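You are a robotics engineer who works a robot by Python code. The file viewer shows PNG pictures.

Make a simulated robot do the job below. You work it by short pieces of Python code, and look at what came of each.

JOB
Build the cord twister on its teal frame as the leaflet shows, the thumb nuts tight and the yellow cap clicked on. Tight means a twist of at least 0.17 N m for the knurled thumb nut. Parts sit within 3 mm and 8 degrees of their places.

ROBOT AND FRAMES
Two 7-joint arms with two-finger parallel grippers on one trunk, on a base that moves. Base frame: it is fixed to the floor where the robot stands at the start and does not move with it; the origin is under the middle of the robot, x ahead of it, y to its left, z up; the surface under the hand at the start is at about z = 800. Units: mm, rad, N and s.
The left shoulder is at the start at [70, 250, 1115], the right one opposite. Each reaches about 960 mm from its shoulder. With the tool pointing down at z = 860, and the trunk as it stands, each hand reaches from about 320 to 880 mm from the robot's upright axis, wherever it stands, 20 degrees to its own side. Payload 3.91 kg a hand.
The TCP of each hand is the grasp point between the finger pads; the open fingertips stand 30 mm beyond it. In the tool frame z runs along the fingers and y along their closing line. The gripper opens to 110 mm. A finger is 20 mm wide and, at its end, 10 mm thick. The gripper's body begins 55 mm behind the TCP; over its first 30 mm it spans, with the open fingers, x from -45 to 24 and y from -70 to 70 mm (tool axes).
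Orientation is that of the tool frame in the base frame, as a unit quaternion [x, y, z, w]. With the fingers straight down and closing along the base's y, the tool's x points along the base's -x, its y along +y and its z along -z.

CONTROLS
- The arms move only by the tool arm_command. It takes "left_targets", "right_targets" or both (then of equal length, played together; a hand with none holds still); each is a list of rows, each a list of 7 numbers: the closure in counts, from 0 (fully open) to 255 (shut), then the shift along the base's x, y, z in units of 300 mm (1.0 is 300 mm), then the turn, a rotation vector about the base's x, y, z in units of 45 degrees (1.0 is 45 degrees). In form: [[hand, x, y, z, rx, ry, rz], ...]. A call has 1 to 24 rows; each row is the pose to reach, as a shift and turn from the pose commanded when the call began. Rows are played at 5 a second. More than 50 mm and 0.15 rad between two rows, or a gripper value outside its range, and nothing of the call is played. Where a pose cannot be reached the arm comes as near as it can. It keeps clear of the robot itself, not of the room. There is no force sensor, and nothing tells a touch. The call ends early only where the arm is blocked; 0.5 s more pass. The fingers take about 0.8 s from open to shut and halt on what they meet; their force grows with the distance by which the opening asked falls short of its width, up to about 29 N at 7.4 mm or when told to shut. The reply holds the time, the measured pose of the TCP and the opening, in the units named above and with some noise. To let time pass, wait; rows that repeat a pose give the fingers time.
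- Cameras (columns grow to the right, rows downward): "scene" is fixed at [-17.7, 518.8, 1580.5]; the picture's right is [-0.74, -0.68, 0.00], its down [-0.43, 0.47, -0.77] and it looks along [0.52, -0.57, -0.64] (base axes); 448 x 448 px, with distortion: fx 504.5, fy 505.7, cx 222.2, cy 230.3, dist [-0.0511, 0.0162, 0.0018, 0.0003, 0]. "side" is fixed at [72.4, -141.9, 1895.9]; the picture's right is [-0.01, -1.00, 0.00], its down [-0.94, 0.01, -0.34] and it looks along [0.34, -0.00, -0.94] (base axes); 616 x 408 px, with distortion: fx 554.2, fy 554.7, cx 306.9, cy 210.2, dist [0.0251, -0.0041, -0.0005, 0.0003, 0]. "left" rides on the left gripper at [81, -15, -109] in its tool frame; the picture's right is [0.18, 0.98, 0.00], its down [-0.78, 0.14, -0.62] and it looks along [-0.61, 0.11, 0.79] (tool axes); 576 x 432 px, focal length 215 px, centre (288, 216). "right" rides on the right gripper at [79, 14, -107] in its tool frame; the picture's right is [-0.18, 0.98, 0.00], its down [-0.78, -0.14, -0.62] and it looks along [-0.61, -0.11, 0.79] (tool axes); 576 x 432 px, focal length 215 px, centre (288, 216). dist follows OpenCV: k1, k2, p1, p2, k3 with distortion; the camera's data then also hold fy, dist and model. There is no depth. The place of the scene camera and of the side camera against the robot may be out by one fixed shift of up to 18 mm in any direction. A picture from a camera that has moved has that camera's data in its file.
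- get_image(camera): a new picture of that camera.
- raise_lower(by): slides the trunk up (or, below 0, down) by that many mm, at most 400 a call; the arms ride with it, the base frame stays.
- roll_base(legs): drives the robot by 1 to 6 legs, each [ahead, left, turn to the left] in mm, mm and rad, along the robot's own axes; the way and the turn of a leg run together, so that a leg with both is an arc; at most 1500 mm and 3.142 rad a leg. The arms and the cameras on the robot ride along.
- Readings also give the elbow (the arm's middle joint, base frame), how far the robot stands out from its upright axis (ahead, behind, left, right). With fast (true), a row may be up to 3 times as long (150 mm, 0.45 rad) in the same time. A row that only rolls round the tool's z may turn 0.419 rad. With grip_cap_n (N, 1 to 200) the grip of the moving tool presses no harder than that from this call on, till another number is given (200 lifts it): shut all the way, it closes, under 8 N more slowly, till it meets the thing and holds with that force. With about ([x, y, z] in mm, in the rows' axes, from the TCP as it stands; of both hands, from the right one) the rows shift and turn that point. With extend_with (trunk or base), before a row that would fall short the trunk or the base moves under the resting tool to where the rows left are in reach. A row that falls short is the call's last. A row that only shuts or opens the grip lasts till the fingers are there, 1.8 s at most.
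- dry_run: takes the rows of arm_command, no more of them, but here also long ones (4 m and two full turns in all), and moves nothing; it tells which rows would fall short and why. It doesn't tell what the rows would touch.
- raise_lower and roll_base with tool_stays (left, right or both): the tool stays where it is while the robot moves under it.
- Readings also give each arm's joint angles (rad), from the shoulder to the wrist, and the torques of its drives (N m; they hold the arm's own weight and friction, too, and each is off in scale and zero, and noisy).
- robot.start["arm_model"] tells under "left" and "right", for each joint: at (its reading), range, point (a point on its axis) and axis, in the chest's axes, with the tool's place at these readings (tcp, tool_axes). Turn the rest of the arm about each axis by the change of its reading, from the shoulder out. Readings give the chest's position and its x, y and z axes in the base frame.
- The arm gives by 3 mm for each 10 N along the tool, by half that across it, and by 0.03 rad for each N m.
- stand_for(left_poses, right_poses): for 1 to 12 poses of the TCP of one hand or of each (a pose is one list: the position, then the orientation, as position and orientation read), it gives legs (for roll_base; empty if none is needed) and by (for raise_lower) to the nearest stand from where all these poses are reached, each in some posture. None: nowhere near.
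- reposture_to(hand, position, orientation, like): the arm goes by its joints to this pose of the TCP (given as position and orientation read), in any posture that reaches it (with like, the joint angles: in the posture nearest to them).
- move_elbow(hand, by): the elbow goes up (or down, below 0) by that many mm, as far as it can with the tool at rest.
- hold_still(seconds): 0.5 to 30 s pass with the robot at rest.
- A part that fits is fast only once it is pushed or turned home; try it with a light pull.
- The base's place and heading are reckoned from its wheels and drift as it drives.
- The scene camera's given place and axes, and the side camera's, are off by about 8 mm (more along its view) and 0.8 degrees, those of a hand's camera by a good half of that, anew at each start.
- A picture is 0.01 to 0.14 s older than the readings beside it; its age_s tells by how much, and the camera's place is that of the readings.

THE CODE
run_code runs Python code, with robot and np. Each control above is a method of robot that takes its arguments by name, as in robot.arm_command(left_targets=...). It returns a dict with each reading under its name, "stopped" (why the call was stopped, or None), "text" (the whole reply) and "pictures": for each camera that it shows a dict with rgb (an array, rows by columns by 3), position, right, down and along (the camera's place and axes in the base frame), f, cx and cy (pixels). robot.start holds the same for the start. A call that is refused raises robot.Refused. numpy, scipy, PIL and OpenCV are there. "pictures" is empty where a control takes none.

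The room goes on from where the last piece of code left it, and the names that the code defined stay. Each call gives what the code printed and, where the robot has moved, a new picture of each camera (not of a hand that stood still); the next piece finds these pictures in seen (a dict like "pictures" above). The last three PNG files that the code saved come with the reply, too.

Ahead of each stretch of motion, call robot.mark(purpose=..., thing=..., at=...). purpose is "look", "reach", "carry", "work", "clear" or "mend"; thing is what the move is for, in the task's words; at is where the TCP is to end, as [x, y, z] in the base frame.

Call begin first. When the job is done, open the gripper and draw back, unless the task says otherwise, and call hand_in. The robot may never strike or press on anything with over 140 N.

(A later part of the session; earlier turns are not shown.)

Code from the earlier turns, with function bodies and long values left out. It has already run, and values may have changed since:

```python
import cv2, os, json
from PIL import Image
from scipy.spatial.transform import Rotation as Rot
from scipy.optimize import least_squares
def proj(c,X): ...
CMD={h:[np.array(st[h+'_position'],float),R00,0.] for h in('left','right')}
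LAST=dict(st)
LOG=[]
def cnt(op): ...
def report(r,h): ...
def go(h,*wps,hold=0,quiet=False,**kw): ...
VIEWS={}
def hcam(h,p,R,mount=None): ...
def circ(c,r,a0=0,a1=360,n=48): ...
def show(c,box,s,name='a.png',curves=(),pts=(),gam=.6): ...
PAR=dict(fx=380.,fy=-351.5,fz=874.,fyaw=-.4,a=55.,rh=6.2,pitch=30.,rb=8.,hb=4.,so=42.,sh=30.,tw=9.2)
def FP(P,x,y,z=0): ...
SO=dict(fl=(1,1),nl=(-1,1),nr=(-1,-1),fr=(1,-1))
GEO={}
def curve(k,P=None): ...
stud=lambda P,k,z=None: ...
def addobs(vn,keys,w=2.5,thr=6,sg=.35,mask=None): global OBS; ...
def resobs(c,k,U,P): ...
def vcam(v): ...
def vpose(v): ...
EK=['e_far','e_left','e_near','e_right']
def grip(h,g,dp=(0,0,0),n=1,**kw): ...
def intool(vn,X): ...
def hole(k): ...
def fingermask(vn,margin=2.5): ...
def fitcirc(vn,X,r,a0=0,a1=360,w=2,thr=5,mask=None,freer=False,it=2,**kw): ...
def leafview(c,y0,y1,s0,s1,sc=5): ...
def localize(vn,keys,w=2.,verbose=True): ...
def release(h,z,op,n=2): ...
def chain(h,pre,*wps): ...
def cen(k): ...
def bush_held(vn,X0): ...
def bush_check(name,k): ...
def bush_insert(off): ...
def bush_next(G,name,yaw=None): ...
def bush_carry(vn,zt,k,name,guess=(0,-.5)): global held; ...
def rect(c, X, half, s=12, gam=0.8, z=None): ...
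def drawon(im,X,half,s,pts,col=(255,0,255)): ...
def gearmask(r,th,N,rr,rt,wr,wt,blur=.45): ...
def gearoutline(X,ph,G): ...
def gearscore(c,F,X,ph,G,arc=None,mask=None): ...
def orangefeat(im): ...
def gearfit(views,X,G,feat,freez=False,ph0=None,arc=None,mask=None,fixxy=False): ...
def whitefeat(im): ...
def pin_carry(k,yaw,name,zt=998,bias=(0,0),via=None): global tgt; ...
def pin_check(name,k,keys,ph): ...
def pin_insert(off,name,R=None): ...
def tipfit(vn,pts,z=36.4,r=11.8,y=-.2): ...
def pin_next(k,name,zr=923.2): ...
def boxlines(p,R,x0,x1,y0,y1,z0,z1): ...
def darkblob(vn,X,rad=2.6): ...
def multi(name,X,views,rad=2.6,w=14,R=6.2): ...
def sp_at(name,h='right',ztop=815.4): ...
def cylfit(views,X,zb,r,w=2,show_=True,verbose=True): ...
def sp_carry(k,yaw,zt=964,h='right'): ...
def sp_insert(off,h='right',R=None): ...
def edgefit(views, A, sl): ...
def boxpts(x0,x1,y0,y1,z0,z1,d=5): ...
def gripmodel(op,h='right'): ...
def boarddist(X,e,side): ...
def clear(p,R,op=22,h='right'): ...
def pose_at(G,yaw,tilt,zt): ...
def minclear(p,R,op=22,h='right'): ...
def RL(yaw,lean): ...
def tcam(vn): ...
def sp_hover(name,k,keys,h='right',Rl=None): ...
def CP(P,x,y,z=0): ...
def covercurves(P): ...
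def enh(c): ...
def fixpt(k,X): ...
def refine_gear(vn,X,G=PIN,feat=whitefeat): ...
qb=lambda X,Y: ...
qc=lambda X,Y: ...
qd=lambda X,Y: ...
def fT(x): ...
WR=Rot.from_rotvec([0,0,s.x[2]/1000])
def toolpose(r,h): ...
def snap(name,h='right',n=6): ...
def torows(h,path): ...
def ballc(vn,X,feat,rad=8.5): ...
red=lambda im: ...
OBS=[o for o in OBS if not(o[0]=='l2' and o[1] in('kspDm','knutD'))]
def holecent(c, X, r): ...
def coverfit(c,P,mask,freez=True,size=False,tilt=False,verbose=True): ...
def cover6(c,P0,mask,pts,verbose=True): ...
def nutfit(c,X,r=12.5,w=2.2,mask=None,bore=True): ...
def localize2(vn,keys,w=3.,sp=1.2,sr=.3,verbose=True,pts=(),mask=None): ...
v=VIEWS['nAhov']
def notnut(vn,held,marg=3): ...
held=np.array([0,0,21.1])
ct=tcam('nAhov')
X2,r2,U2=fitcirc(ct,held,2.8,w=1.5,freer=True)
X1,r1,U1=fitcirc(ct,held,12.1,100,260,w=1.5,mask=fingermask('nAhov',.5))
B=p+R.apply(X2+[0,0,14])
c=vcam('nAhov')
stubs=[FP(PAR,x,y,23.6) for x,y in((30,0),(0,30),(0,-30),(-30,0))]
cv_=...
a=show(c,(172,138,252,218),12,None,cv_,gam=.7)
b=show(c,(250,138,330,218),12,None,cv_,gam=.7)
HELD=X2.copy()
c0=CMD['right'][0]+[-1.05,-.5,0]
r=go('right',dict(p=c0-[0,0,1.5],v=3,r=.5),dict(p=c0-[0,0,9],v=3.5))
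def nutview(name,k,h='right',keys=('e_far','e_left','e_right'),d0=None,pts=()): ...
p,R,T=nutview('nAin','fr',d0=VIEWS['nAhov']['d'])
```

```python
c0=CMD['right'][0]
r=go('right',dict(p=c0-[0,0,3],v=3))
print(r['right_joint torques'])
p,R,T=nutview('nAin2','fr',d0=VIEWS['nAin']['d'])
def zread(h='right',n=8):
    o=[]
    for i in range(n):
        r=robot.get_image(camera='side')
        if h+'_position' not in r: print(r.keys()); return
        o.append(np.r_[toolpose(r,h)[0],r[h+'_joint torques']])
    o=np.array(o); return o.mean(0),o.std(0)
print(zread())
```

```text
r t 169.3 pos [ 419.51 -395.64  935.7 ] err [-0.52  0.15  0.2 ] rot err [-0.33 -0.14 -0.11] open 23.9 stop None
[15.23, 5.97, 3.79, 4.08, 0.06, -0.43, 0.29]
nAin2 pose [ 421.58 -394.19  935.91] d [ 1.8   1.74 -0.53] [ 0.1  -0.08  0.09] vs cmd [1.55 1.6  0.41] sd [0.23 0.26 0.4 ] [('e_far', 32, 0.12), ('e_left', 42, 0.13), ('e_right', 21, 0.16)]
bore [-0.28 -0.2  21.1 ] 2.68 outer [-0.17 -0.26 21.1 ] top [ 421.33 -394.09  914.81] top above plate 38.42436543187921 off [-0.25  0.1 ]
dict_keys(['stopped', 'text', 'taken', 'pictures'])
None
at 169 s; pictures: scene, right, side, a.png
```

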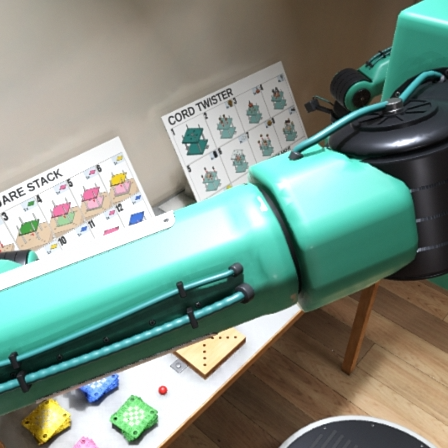

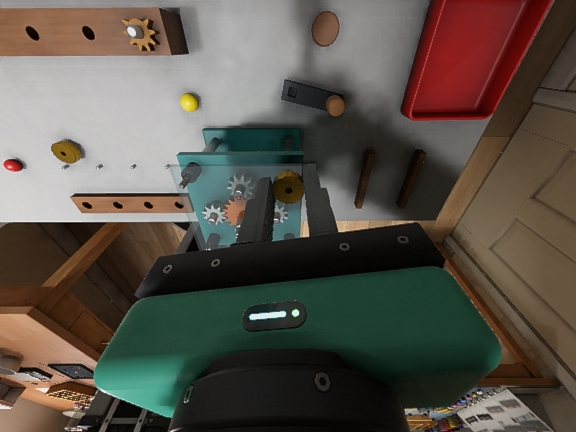

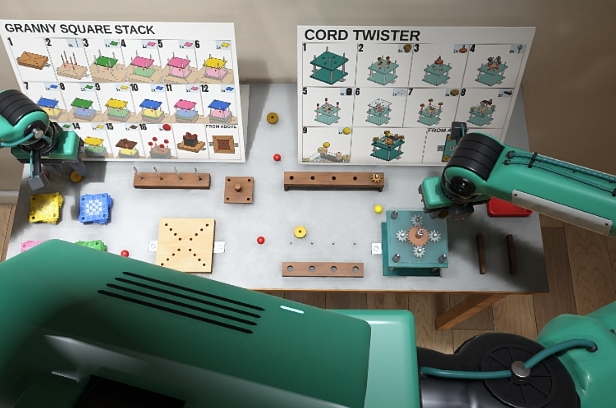

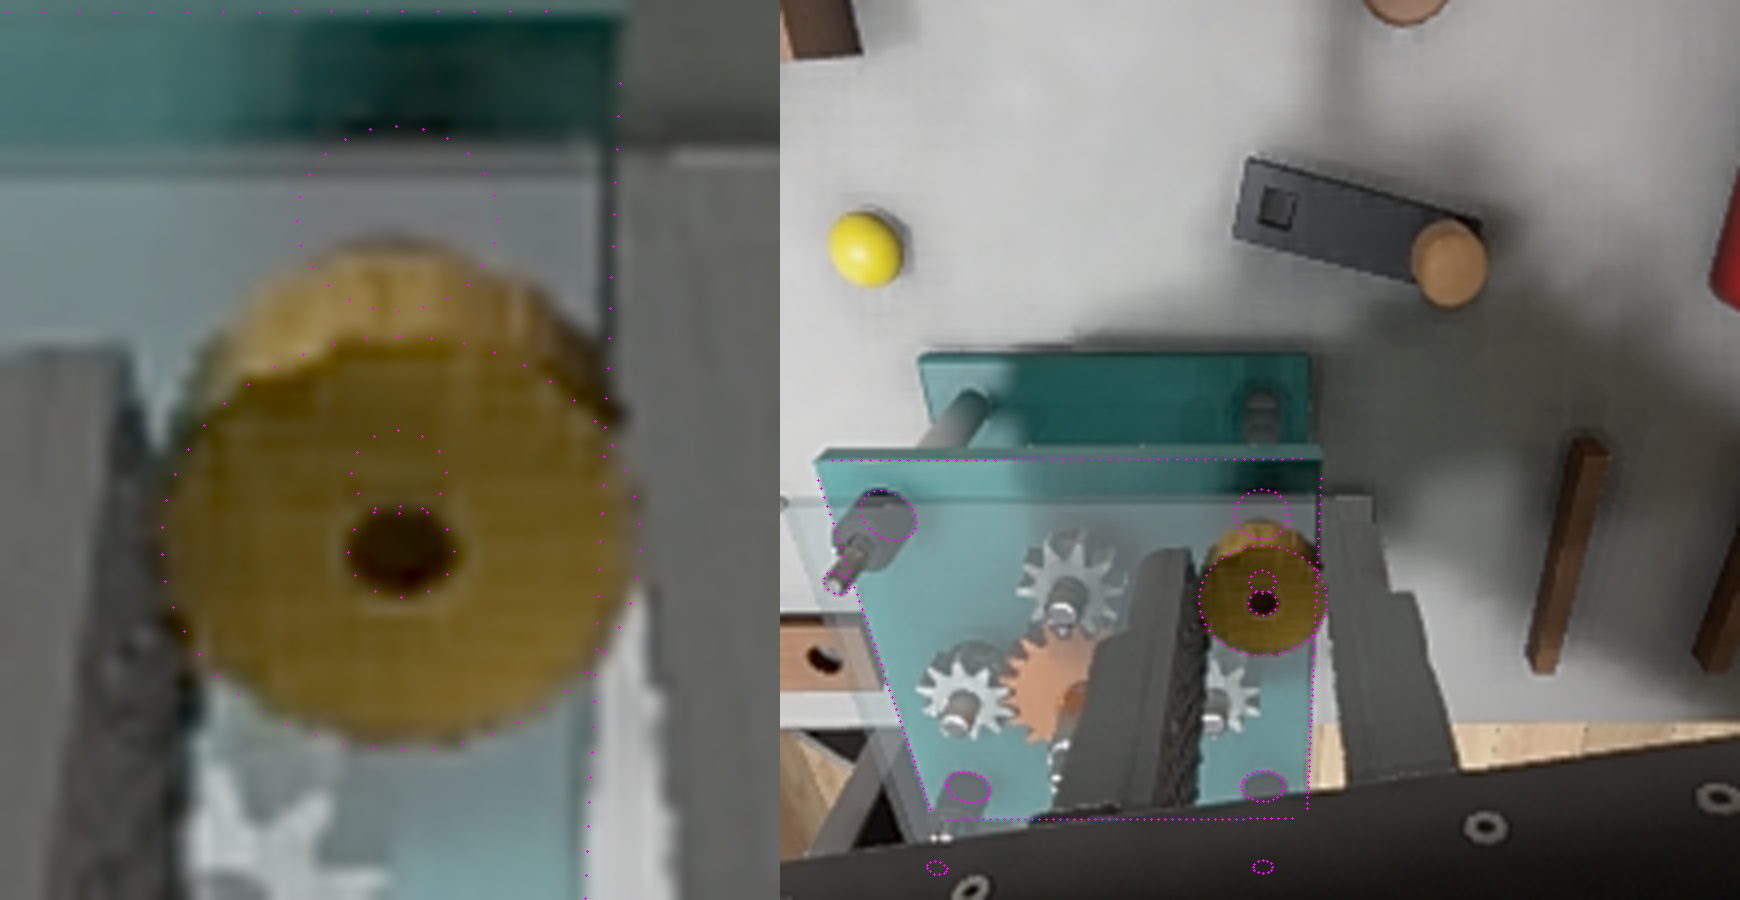

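```python
c0=CMD['right'][0]
r=go('right',dict(p=c0-[0,0,4],v=3))
print(r['right_joint torques'])
p,R,T=nutview('nAin3','fr',d0=VIEWS['nAin2']['d'])
```

```text
r t 169.8 pos [ 420.41 -394.94  934.5 ] err [0.38 0.85 3.  ] rot err [-0.21 -0.25  0.  ] open 23.9 stop None
[11.99, 4.11, 2.85, 1.3, 0.29, 0.02, 0.23]
nAin3 pose [ 421.64 -394.1   935.15] d [1.11 1.13 0.03] [-0.02 -0.06 -0.08] vs cmd [1.61 1.69 3.65] sd [0.23 0.25 0.4 ] [('e_far', 36, 0.14), ('e_left', 43, 0.12), ('e_right', 22, 0.16)]
bore [ 0.05 -0.18 21.1 ] 2.61 outer [ 0.23 -0.27 21.1 ] top [ 421.77 -393.98  914.05] top above plate 37.66794718880078 off [-0.69 -0.01]
at 170 s; pictures: scene, side, a.png
```

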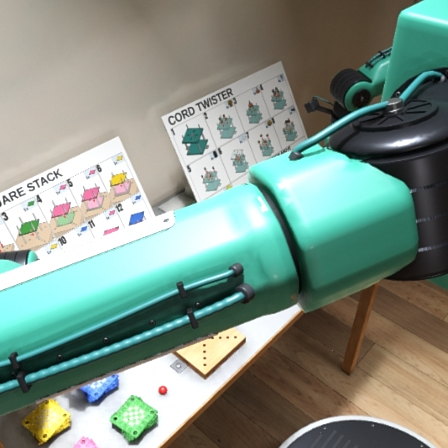

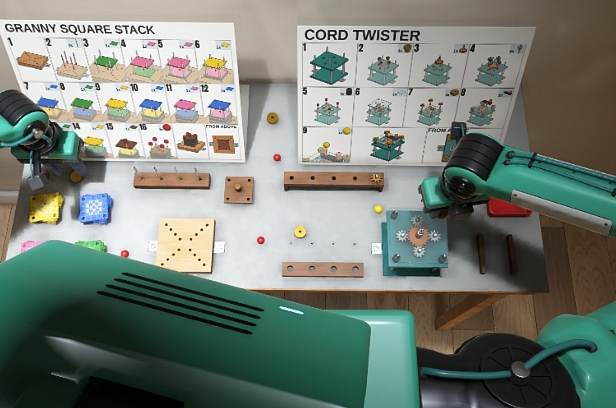

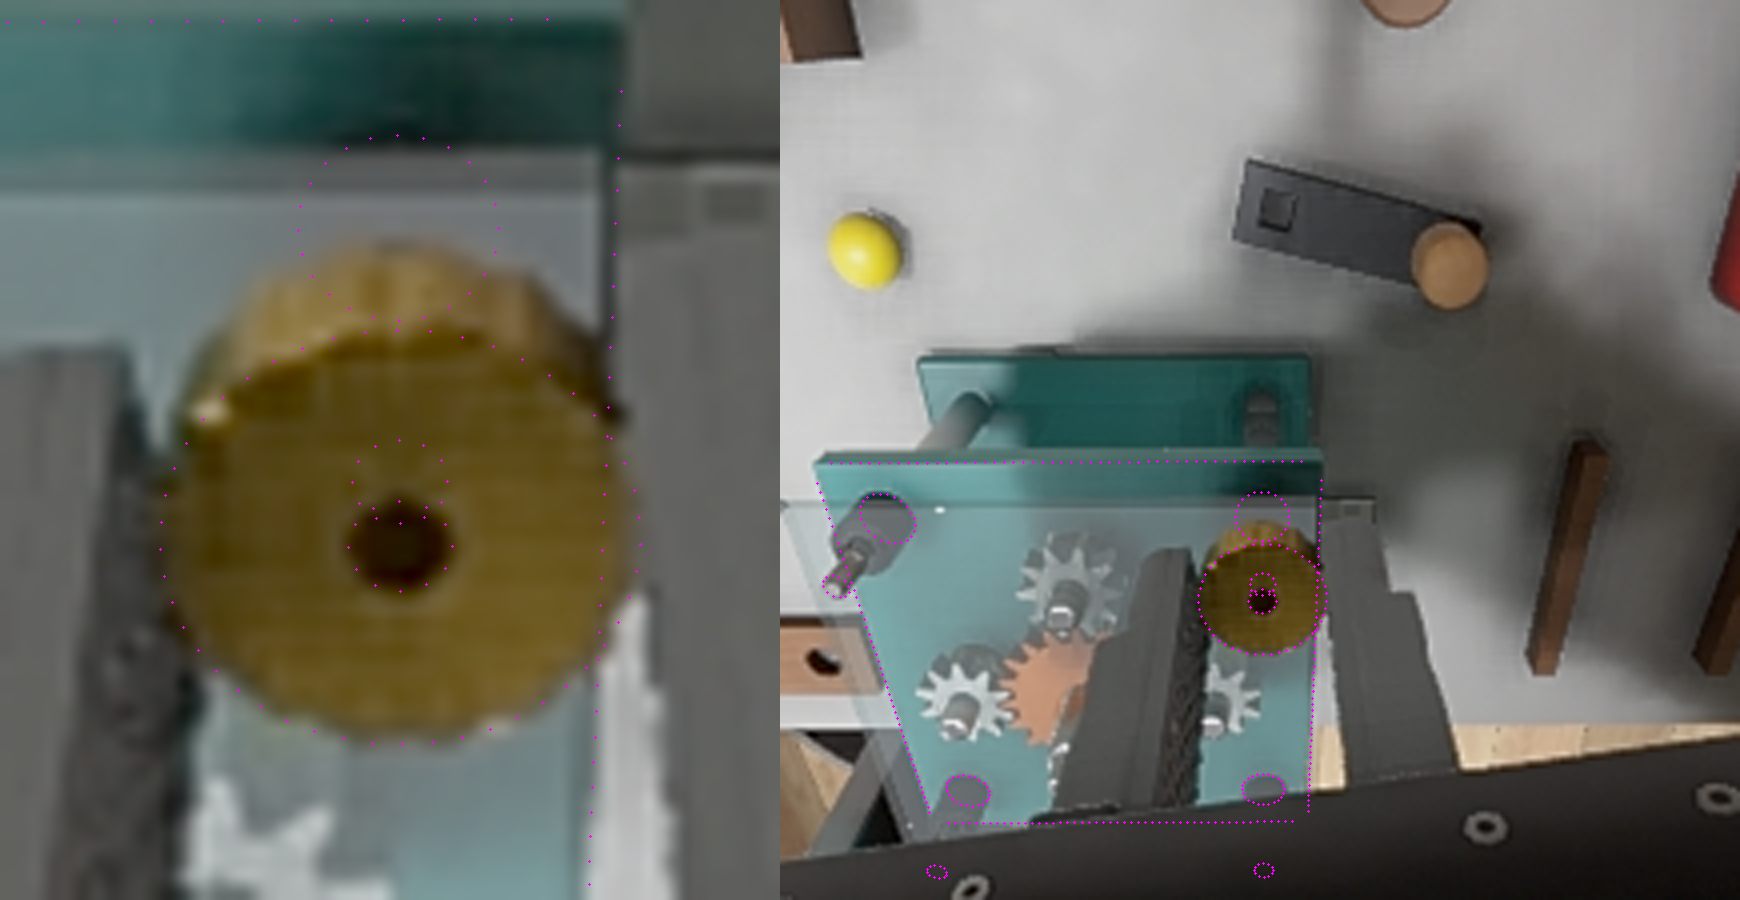

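```python
def yawof(h): 
    x=CMD[h][1].apply([-1,0,0]); return np.degrees(np.arctan2(x[1],x[0]))
def turnrows(dyaw,rate=22.,ease=True):
    A=abs(dyaw); n=max(1,int(np.ceil(A/rate)))
    if not ease or n<2: return np.linspace(0,dyaw,n+1)[1:]
    n=int(np.ceil(A/rate+1)); w=np.ones(n); w[0]=w[-1]=.5
    return np.cumsum(w)/w.sum()*dyaw
def turn(h,dyaw,dp=(0,0,0),g=None,rate=22.,pre=(),post=(),ease=True,**kw):
    """pre/post: lists of (g,dp) rows before/after the roll"""
    p0,R0_,g0=CMD[h]; g=g0 if g is None else g; Wi=WR.inv(); dp=np.array(dp,float)
    row=lambda g_,d,a:[float(g_)]+(Wi.apply(np.array(d,float))/300).tolist()+[0.,0.,float(a/45.)]
    rows=[row(g_,d,0) for g_,d in pre]; d0=np.array(pre[-1][1],float) if pre else np.zeros(3)
    rows+=[row(g,d0+(dp-d0)*a/dyaw,a) for a in turnrows(dyaw,rate,ease)]
    rows+=[row(g_,d,dyaw) for g_,d in post]
    r=robot.arm_command(**{h+'_targets':rows},**kw)
    CMD[h]=[p0+(np.array(post[-1][1],float) if post else dp),Rot.from_euler('z',dyaw,degrees=True)*R0_,post[-1][0] if post else g]
    LAST.update(r); LOG.append({k_:v for k_,v in r.items() if k_!='pictures'}); report(r,h)
    print('   yaw',round(yawof(h),1),'q7',r[h+'_joint angles'][6],'torques',r[h+'_joint torques'],'elbow',r[h+'_elbow'])
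    if r['stopped']: print(r['text']); raise RuntimeError('stopped')
    return r
print([ (l['time'],l['right_joint angles'][6],l['right_joint torques'][6]) for l in LOG[-40:]])
robot.mark(purpose='work',thing='thumb nut',at=[421.1,-394,932])
r=turn('right',-100,dp=[.4,.3,0],rate=20,grip_cap_n=20)
v=snap('nAt1')
show(vcam('nAt1'),(168,60,408,265),5,'a.png',[curve(x) for x in EK],gam=.7)
```

```text
[(100.5, -0.023, 0.29), (102.5, 0.009, 0.38), (103.4, 0.009, 0.27), (104.7, 0.005, 0.21), (105.5, 0.005, 0.26), (108.2, 0.408, 0.28), (109.1, 0.407, 0.3), (111.8, 0.117, 0.24), (112.6, 0.122, 0.33), (113.7, 0.124, 0.23), (114.4, 0.124, 0.33), (118.3, -0.428, 0.27), (120.1, -0.494, 0.35), (120.7, -0.496, 0.29), (124.4, -0.363, 0.29), (125.5, -0.361, 0.13), (126.6, -0.368, 0.28), (127.3, -0.367, 0.26), (130.5, 0.691, 0.24), (136.7, 0.686, 0.15), (137.9, 0.688, 0.24), (138.9, 0.688, 0.2), (143.1, 0.693, 0.25), (144.1, 0.691, 0.26), (145.0, 0.691, 0.31), (145.9, 0.693, 0.27), (151.2, 0.723, 0.35), (152.4, 0.716, 0.37), (153.3, 0.712, 0.27), (155.9, 1.096, 0.32), (157.3, 1.1, 0.31), (158.3, 1.096, 0.34), (159.1, 1.096, 0.27), (162.7, -0.417, 0.31), (163.7, -0.443, 0.31), (164.3, -0.443, 0.29), (167.8, -2.281, 0.29), (168.6, -2.279, 0.2), (169.3, -2.278, 0.29), (169.8, -2.278, 0.23)]
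r t 171.4 pos [ 420.41 -394.94  934.2 ] err [-0.02  0.55  2.7 ] rot err [-0.32 -0.    0.02] open 24.1 stop None
   yaw 90.0 q7 -0.567 torques [12.17, 5.84, 2.93, 2.18, 0.19, -0.08, 0.25] elbow [214.1, -679.6, 1241.4]
at 171 s; pictures: scene, right, side, a.png
```

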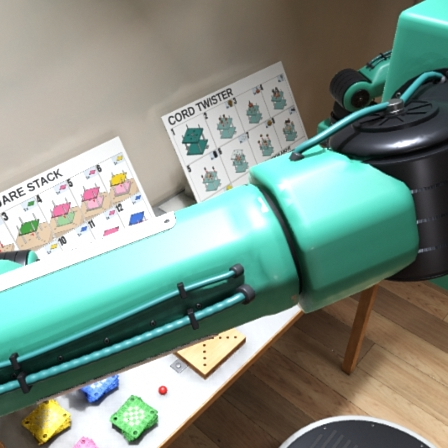

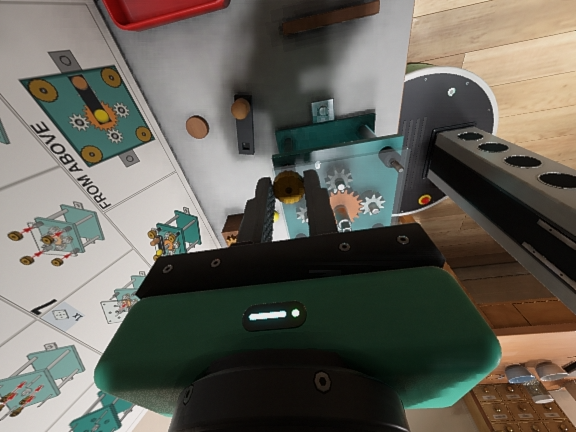

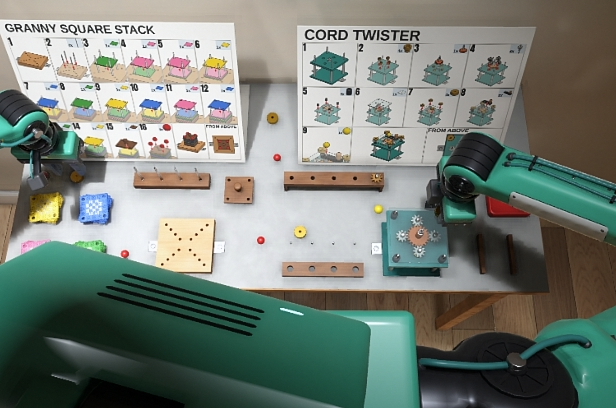

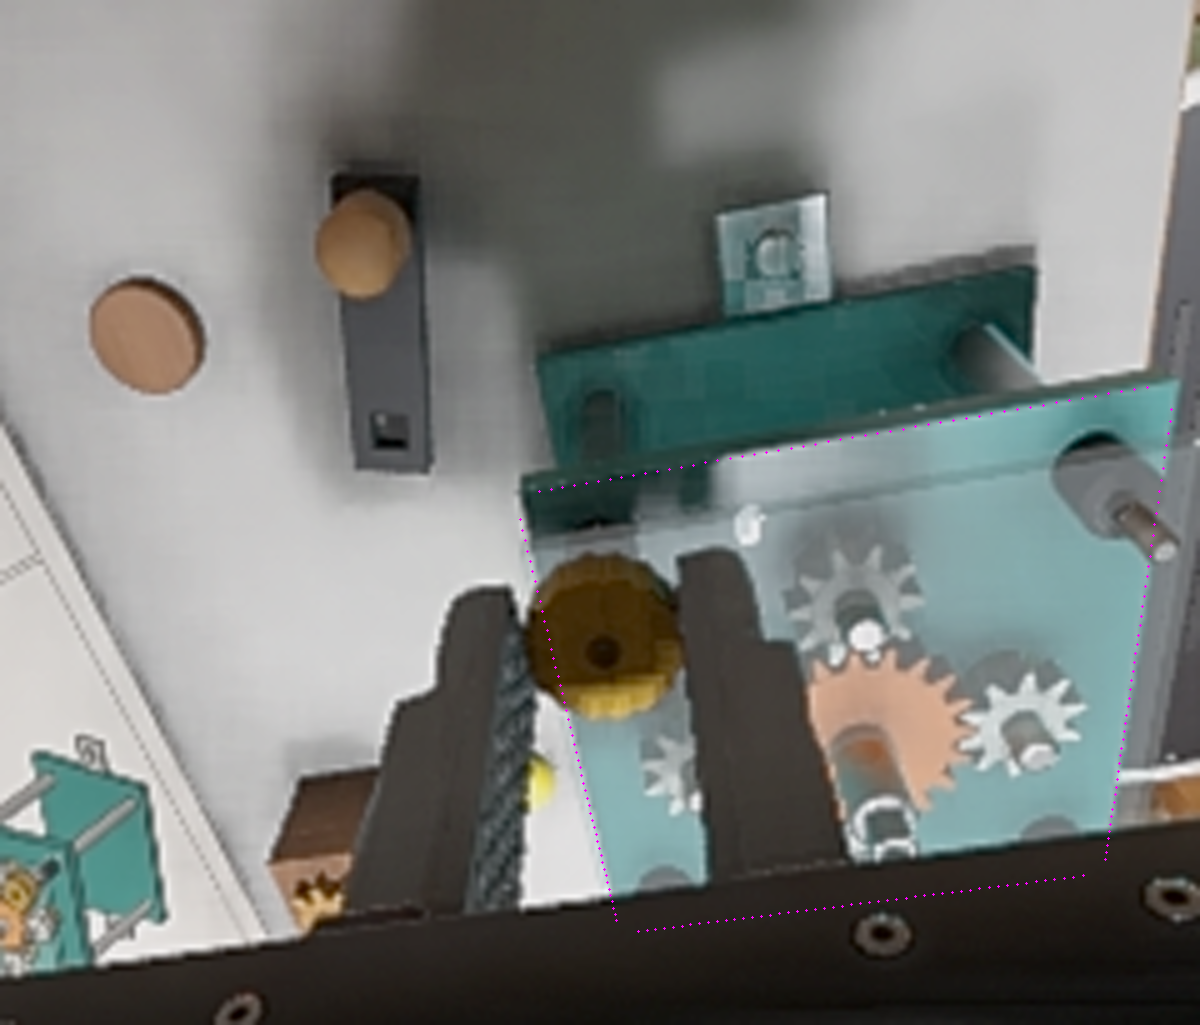

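```python
localize2('nAt1',['e_far','e_near','e_right'],w=1.5,mask=notnut('nAt1',HELD))
r=turn('right',-190,dp=[.5,-.3,0],rate=22)
v=snap('nAt2')
p,R=localize2('nAt2',['e_far','e_near','e_right','e_left'],w=2,mask=notnut('nAt2',HELD))
ct=tcam('nAt2'); X2,r2,U2=fitcirc(ct,HELD,2.8,w=1.5,freer=True); print(X2,r2,p+R.apply(X2))
show(vcam('nAt2'),(168,40,408,265),5,'a.png',[curve(x) for x in EK]+[circ(p+R.apply(X2),12.1)],gam=.7)
```

```text
nAt1 pose [ 420.87 -394.64  934.49] d [ 0.49  0.48 -0.  ] [0.01 0.01 0.07] vs cmd [0.44 0.85 2.99] sd [0.26 0.22 0.36] [('e_far', 23, 0.12), ('e_near', 38, 0.13), ('e_right', 48, 0.13)]
r t 173.7 pos [ 420.31 -394.54  934.7 ] err [-0.62  1.25  3.2 ] rot err [ 0.32 -0.03  0.04] open 24.1 stop None
   yaw -100.0 q7 2.686 torques [12.94, 7.79, 4.35, 2.33, 0.0, 0.3, 0.35] elbow [191.2, -674.1, 1208.6]
nAt2 pose [ 421.04 -393.72  934.62] d [ 0.3  1.  -0.4] [-0.   -0.07 -0.  ] vs cmd [0.11 2.07 3.12] sd [0.21 0.21 0.31] [('e_far', 47, 0.38), ('e_near', 44, 0.14), ('e_right', 17, 0.1), ('e_left', 48, 0.13)]
[ 0.36 -0.44 21.1 ] 2.6093694234120304 [ 420.68 -393.19  913.52]
at 174 s; pictures: scene, right, side, a.png
```

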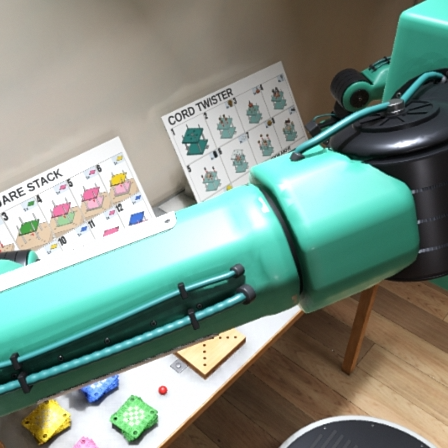

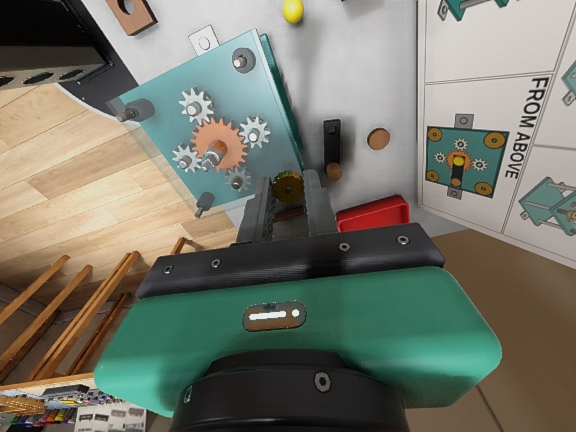

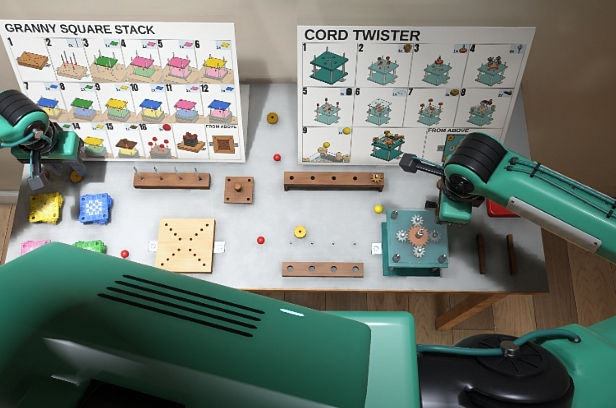

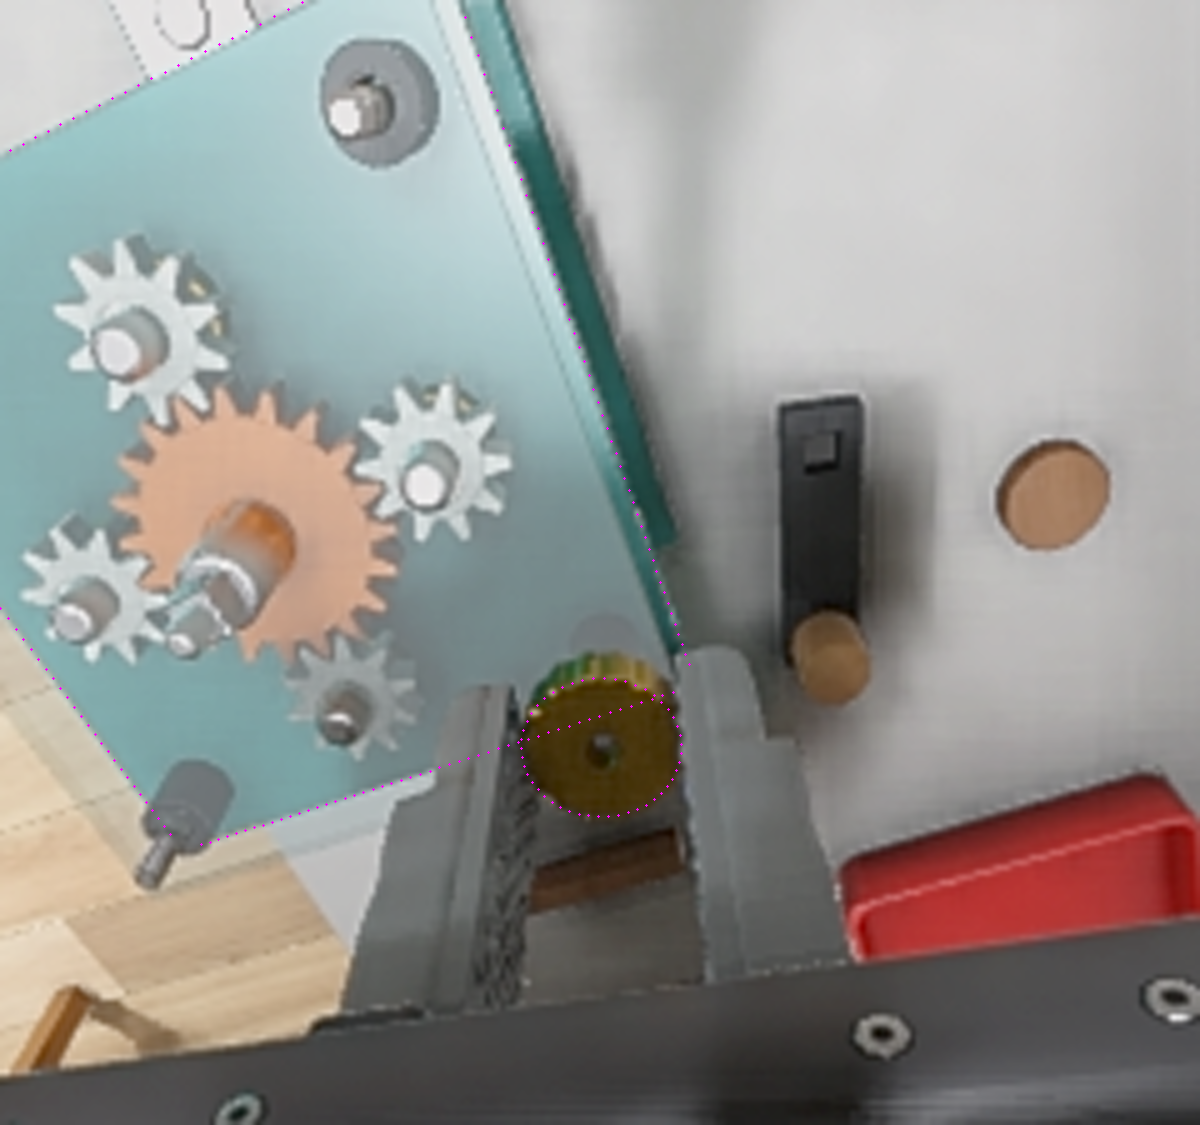

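```python
c0=CMD['right'][0]
r=go('right',dict(p=[c0[0]+.2,c0[1]-.3,937.],v=4))
print(r['right_joint torques'])
v=snap('nApull')
p,R=localize2('nApull',['e_far','e_near','e_right','e_left'],w=2,mask=notnut('nApull',HELD))
ct=tcam('nApull'); X2,r2,U2=fitcirc(ct,HELD,2.8,w=1.5,freer=True); print(X2,r2,p+R.apply(X2))
a=show(vcam('nAt2'),(258,150,318,215),14,None,gam=.55); b=show(vcam('nApull'),(258,150,318,215),14,None,gam=.55)
Image.fromarray(np.hstack([a,b])).save('a.png')
```

```text
r t 174.2 pos [ 420.41 -394.64  934.7 ] err [-0.72  1.45 -2.3 ] rot err [ 0.26  0.22 -0.21] open 24.1 stop None
[17.76, 12.36, 6.85, 4.25, -0.38, -0.61, 0.19]
nApull pose [ 421.09 -393.71  934.57] d [ 0.17  1.72 -0.42] [ 0.01 -0.05 -0.09] vs cmd [-0.04  2.38 -2.43] sd [0.21 0.21 0.31] [('e_far', 47, 0.38), ('e_near', 44, 0.13), ('e_right', 17, 0.0), ('e_left', 48, 0.11)]
[ 0.27 -0.36 21.1 ] 2.6289001545598385 [ 420.74 -393.27  913.48]
at 174 s; pictures: scene, side, a.png
```

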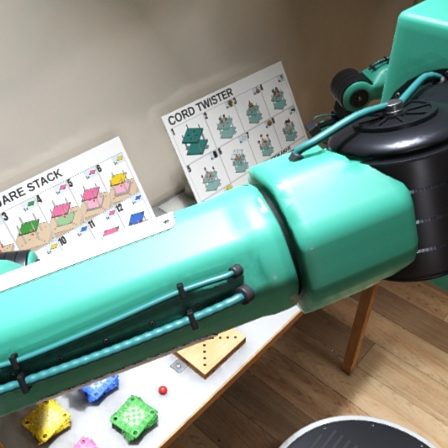

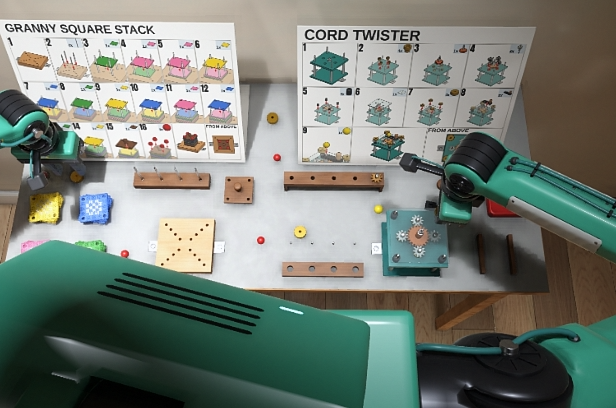

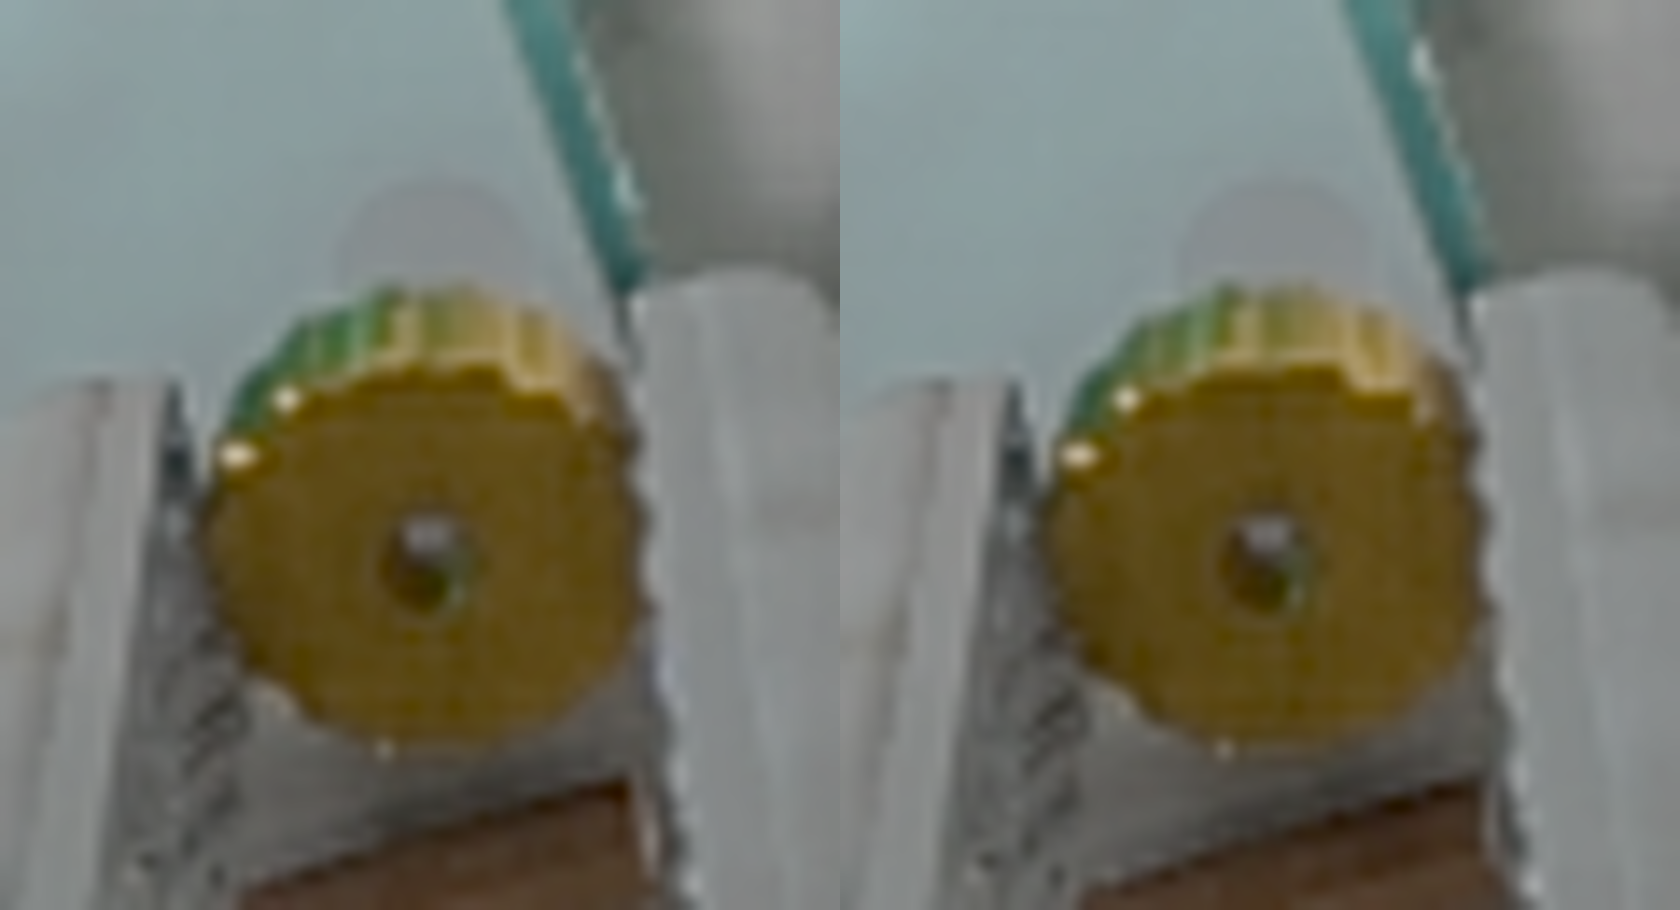

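```python
def rewind(h,to,xy,z,op=32):
    p0=CMD[h][0]; y0=YAW[h]; d0=np.array([0,0,z-p0[2]]); d1=np.array([xy[0]-p0[0],xy[1]-p0[1],z-p0[2]])
    r=turn(h,to-y0,dp=d1,g=cnt(op),rate=23,pre=[(CMD[h][2],d0),(cnt(op),d0)],post=[(255,d1)]); YAW[h]=to; return r
def stroke(h,dyaw,dz=0,dxy=(0,0),**kw):
    r=turn(h,dyaw,dp=[dxy[0],dxy[1],dz],rate=kw.pop('rate',22),**kw); YAW[h]+=dyaw; return r
YAW={'right':-100.,'left':0.}
def nutz(name,k,h='right',keys=EK,d0=None,z0=21.1):
    v=snap(name,h)
    if d0 is not None: v['d']=np.array(d0,float)
    p,R=localize2(name,list(keys),w=1.6,mask=notnut(name,np.array([0,0,z0])))
    ct=tcam(name); X2,r2,U2=fitcirc(ct,[0,-.2,z0],2.7,w=1.5,freer=True); X1,r1,U1=fitcirc(ct,[0,-.2,z0],12.1,100,260,w=1.5,mask=fingermask(name,.5))
    c=vcam(name); S=stud(PAR,k); out=[]
    for X in(X2,X1):
        d=p+R.apply(X)-c['position']; t=((S-c['position'])[:2]@d[:2])/(d[:2]@d[:2]); Q=c['position']+t*d; out.append((round(Q[2]-PAR['fz'],2),round(np.cross(d[:2]/np.linalg.norm(d[:2]),(S-Q)[:2]),2)))
    print('   bore',X2,'outer',X1,'top above plate / side miss',out,'TCP above plate',round(p[2]-PAR['fz'],2))
    return p,R
r=rewind('right',212,(420.1,-395.7),934.0)
nutz('nAs2a','fr',keys=('e_far','e_left','e_right'),d0=[1.4,1.3,0,0,0,0])
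r=stroke('right',-316,dz=-1.5,dxy=(.9,-.3))
nutz('nAs2b','fr',d0=[.3,1.3,-.3,0,0,0])
a=show(vcam('nAs2a'),(258,150,318,215),14,None,gam=.55); b=show(vcam('nAs2b'),(258,150,318,215),14,None,gam=.55)
Image.fromarray(np.hstack([a,b])).save('a.png')
```

```text
r t 179.3 pos [ 419.91 -394.74  934.3 ] err [-0.19  0.96  0.3 ] rot err [ 0.14 -0.08 -0.19] open 23.8 stop None
   yaw -148.0 q7 -2.66 torques [15.63, 4.3, 4.34, 3.62, 0.2, -0.47, 0.36] elbow [224.9, -680.4, 1267.4]
nAs2a pose [ 421.44 -394.21  934.19] d [ 0.91  1.22 -0.18] [ 0.02 -0.04  0.  ] vs cmd [1.34 1.49 0.19] sd [0.21 0.25 0.33] [('e_far', 48, 0.13), ('e_left', 49, 0.13), ('e_right', 13, 0.11)]
Traceback (most recent call last):
  File "code104", line 18, in <module>
    nutz('nAs2a','fr',keys=('e_far','e_left','e_right'),d0=[1.4,1.3,0,0,0,0])
    ~~~~^^^^^^^^^^^^^^^^^^^^^^^^^^^^^^^^^^^^^^^^^^^^^^^^^^^^^^^^^^^^^^^^^^^^^
  File "code104", line 14, in nutz
    d=p+R.apply(X)-c['position']; t=((S-c['position'])[:2]@d[:2])/(d[:2]@d[:2]); Q=c['position']+t*d; out.append((round(Q[2]-PAR['fz'],2),round(np.cross(d[:2]/np.linalg.norm(d[:2]),(S-Q)[:2]),2)))
                                                                                                                                          ~~~~~^^^^^^^^^^^^^^^^^^^^^^^^^^^^^^^^^^^^^^^^^^^^^^^^^^^
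TypeError: type numpy.ndarray doesn't define __round__ method
at 179 s; pictures: scene, right, side
```

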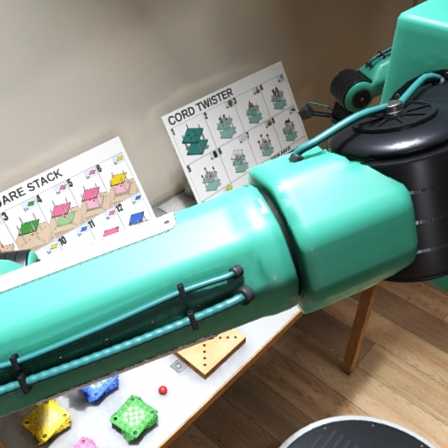

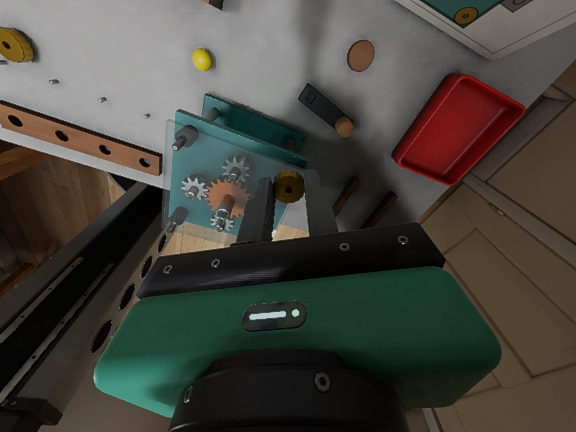

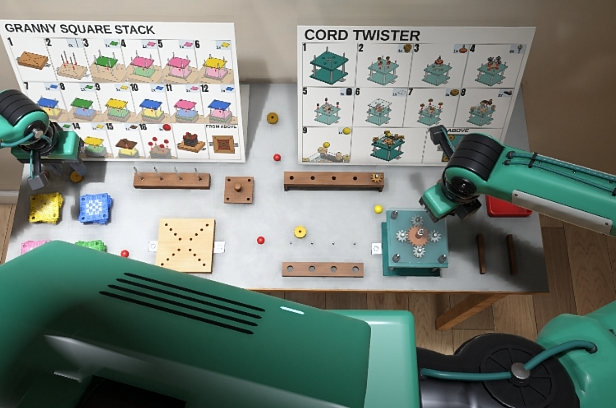

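```python
def nutz(name,k,h='right',keys=EK,d0=None,z0=21.1,new=True):
    v=snap(name,h) if new else VIEWS[name]
    if d0 is not None: v['d']=np.array(d0,float)
    p,R=localize2(name,list(keys),w=1.6,mask=notnut(name,np.array([0,0,z0])))
    ct=tcam(name); X2,r2,U2=fitcirc(ct,[0,-.2,z0],2.7,w=1.5,freer=True); X1,r1,U1=fitcirc(ct,[0,-.2,z0],12.1,100,260,w=1.5,mask=fingermask(name,.5))
    c=vcam(name); S=stud(PAR,k); out=[]
    for X in(X2,X1):
        d=p+R.apply(X)-c['position']; t=((S-c['position'])[:2]@d[:2])/(d[:2]@d[:2]); Q=c['position']+t*d; e=(S-Q)[:2]; u=d[:2]/np.linalg.norm(d[:2])
        out.append((round(float(Q[2]-PAR['fz']),2),round(float(u[0]*e[1]-u[1]*e[0]),2)))
    print('   bore',X2,'outer',X1,'top above plate / side miss',out,'TCP above plate',round(p[2]-PAR['fz'],2))
    return p,R
for n_,ks in(('nAin3',('e_far','e_left','e_right')),('nAt1',('e_far','e_near','e_right')),('nAt2',EK),('nAs2a',('e_far','e_left','e_right'))): nutz(n_,'fr',keys=ks,new=False)
r=stroke('right',-158,dz=-1.2,dxy=(.6,0))
if r['right_joint torques'][6]<.45:
    r=stroke('right',-158,dz=-.5,dxy=(.3,-.3))
nutz('nAs2b','fr',d0=[.3,1.3,-.3,0,0,0])
a=show(vcam('nAs2a'),(258,150,318,215),14,None,gam=.55); b=show(vcam('nAs2b'),(258,150,318,215),14,None,gam=.55)
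Image.fromarray(np.hstack([a,b])).save('a.png')
```

```text
nAin3 pose [ 421.65 -394.09  935.16] d [1.12 1.13 0.04] [-0.02 -0.05 -0.08] vs cmd [1.62 1.7  3.66] sd [0.23 0.25 0.4 ] [('e_far', 36, 0.14), ('e_left', 43, 0.12), ('e_right', 22, 0.13)]
   bore [ 0.05 -0.18 21.1 ] outer [ 0.22 -0.33 21.1 ] top above plate / side miss [(36.52, 0.02), (36.29, 0.19)] TCP above plate 58.78
nAt1 pose [ 420.87 -394.64  934.49] d [0.49 0.48 0.  ] [0.01 0.01 0.07] vs cmd [0.44 0.85 2.99] sd [0.26 0.22 0.36] [('e_far', 23, 0.12), ('e_near', 38, 0.13), ('e_right', 48, 0.13)]
   bore [ 0.05 -0.2  21.1 ] outer [ 0.07 -0.09 21.1 ] top above plate / side miss [(35.68, 0.11), (35.61, 0.0)] TCP above plate 58.1
nAt2 pose [ 421.04 -393.72  934.61] d [ 0.3   1.   -0.41] [ 0.   -0.06 -0.  ] vs cmd [0.11 2.07 3.11] sd [0.21 0.21 0.31] [('e_far', 47, 0.39), ('e_left', 48, 0.13), ('e_near', 44, 0.13), ('e_right', 17, 0.1)]
   bore [ 0.41 -0.47 21.1 ] outer [ 0.35 -0.04 21.1 ] top above plate / side miss [(36.03, 0.69), (36.0, 0.26)] TCP above plate 58.22
nAs2a pose [ 421.45 -394.22  934.21] d [ 0.92  1.21 -0.17] [ 0.02 -0.04  0.  ] vs cmd [1.35 1.48 0.21] sd [0.21 0.25 0.33] [('e_far', 48, 0.13), ('e_left', 49, 0.13), ('e_right', 13, 0.0)]
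   bore [ 0.34 -0.19 21.1 ] outer [ 0.43 -0.25 21.1 ] top above plate / side miss [(35.7, -0.07), (35.57, 0.01)] TCP above plate 57.82
r t 181.5 pos [ 421.11 -394.94  932.6 ] err [ 0.41  0.76 -0.2 ] rot err [ 0.05 -0.1  -0.24] open 23.8 stop None
   yaw 54.0 q7 0.056 torques [15.25, 7.58, 4.68, 0.77, -0.39, -0.44, 0.24] elbow [213.1, -681.9, 1237.8]
r t 183.6 pos [ 420.81 -395.64  933.2 ] err [-0.19  0.36  0.9 ] rot err [ 0.02  0.16 -0.52] open 23.8 stop None
   yaw -104.0 q7 2.756 torques [14.74, 9.25, 5.21, 2.54, -0.37, 0.08, 0.33] elbow [189.4, -676.4, 1201.1]
nAs2b pose [ 421.05 -394.24  933.39] d [ 0.25  1.34 -0.41] [ 0.05 -0.05  0.09] vs cmd [0.05 1.76 1.09] sd [0.21 0.21 0.32] [('e_far', 40, 0.46), ('e_left', 47, 0.14), ('e_near', 45, 0.09), ('e_right', 16, 0.06)]
   bore [ 0.56 -0.57 21.1 ] outer [ 0.56 -0.3  21.1 ] top above plate / side miss [(35.63, 0.64), (35.53, 0.37)] TCP above plate 57.0
at 184 s; pictures: scene, right, side, a.png
```

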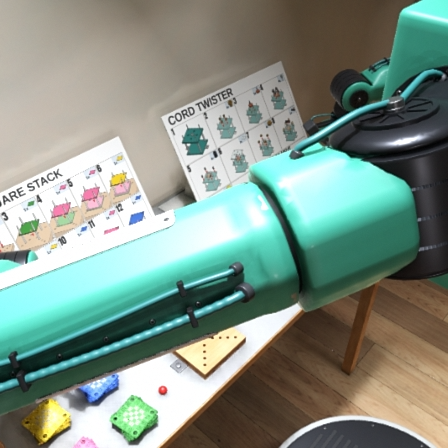

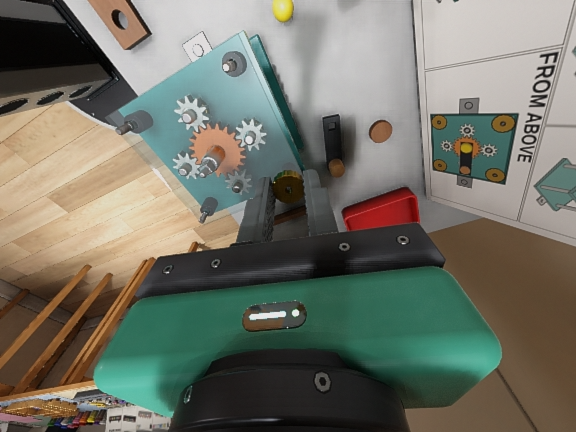

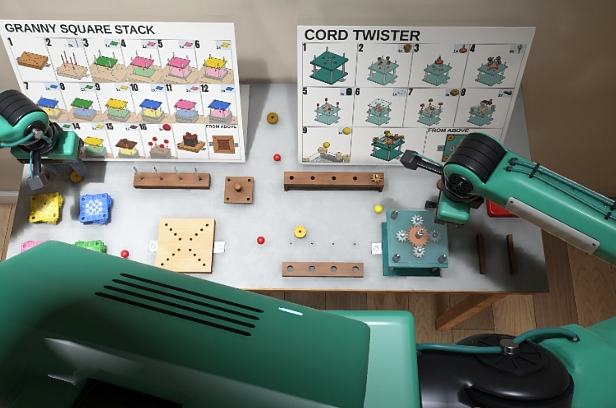

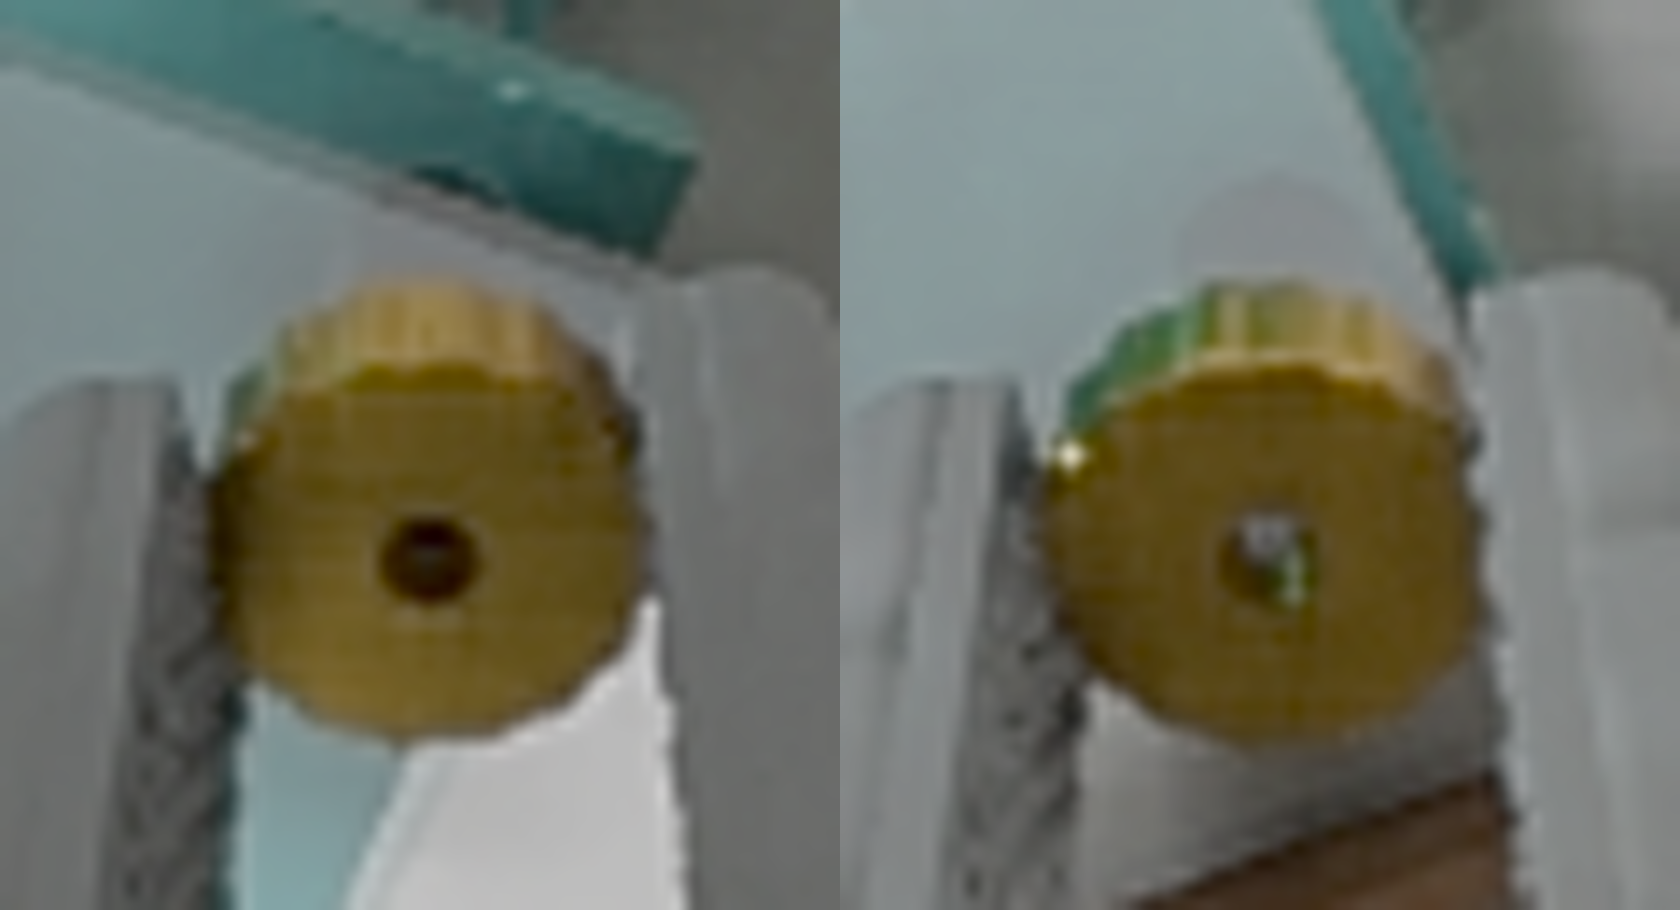

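```python
def unroll(vn,X,r0=9,r1=15,n=720,c=None):
    c=c or tcam(vn); a=np.radians(np.arange(n)*360/n); rr=np.arange(r0,r1,.1)
    P=np.array(X)+np.stack([rr[:,None]*np.cos(a),rr[:,None]*np.sin(a),0*rr[:,None]*a],-1)
    u=proj(c,P.reshape(-1,3)).reshape(len(rr),n,2).astype(np.float32)
    return cv2.remap(c['rgb'],u[...,0],u[...,1],cv2.INTER_CUBIC)
rows=[]
for vn in['nAheld0','nAhov','nAin','nAin2','nAin3','nAt1','nAt2','nApull','nAs2a','nAs2b']:
    ct=tcam(vn); X1,r1,U1=fitcirc(ct,[0,-.2,21.1],12.1,100,260,w=1.5,mask=fingermask(vn,.5))
    im=np.roll(unroll(vn,X1,9,17),180,1); im=(255*(im/255.)**.55).astype(np.uint8); im=cv2.resize(im,None,fx=2.4,fy=1.2,interpolation=cv2.INTER_CUBIC)
    im=np.ascontiguousarray(im); cv2.putText(im,vn,(5,20),0,.7,(255,0,0),2); rows.append(im); rows.append(np.zeros((3,)+im.shape[1:],np.uint8))
Image.fromarray(np.vstack(rows)).save('a.png')
```

```text
at 184 s; pictures: a.png
```

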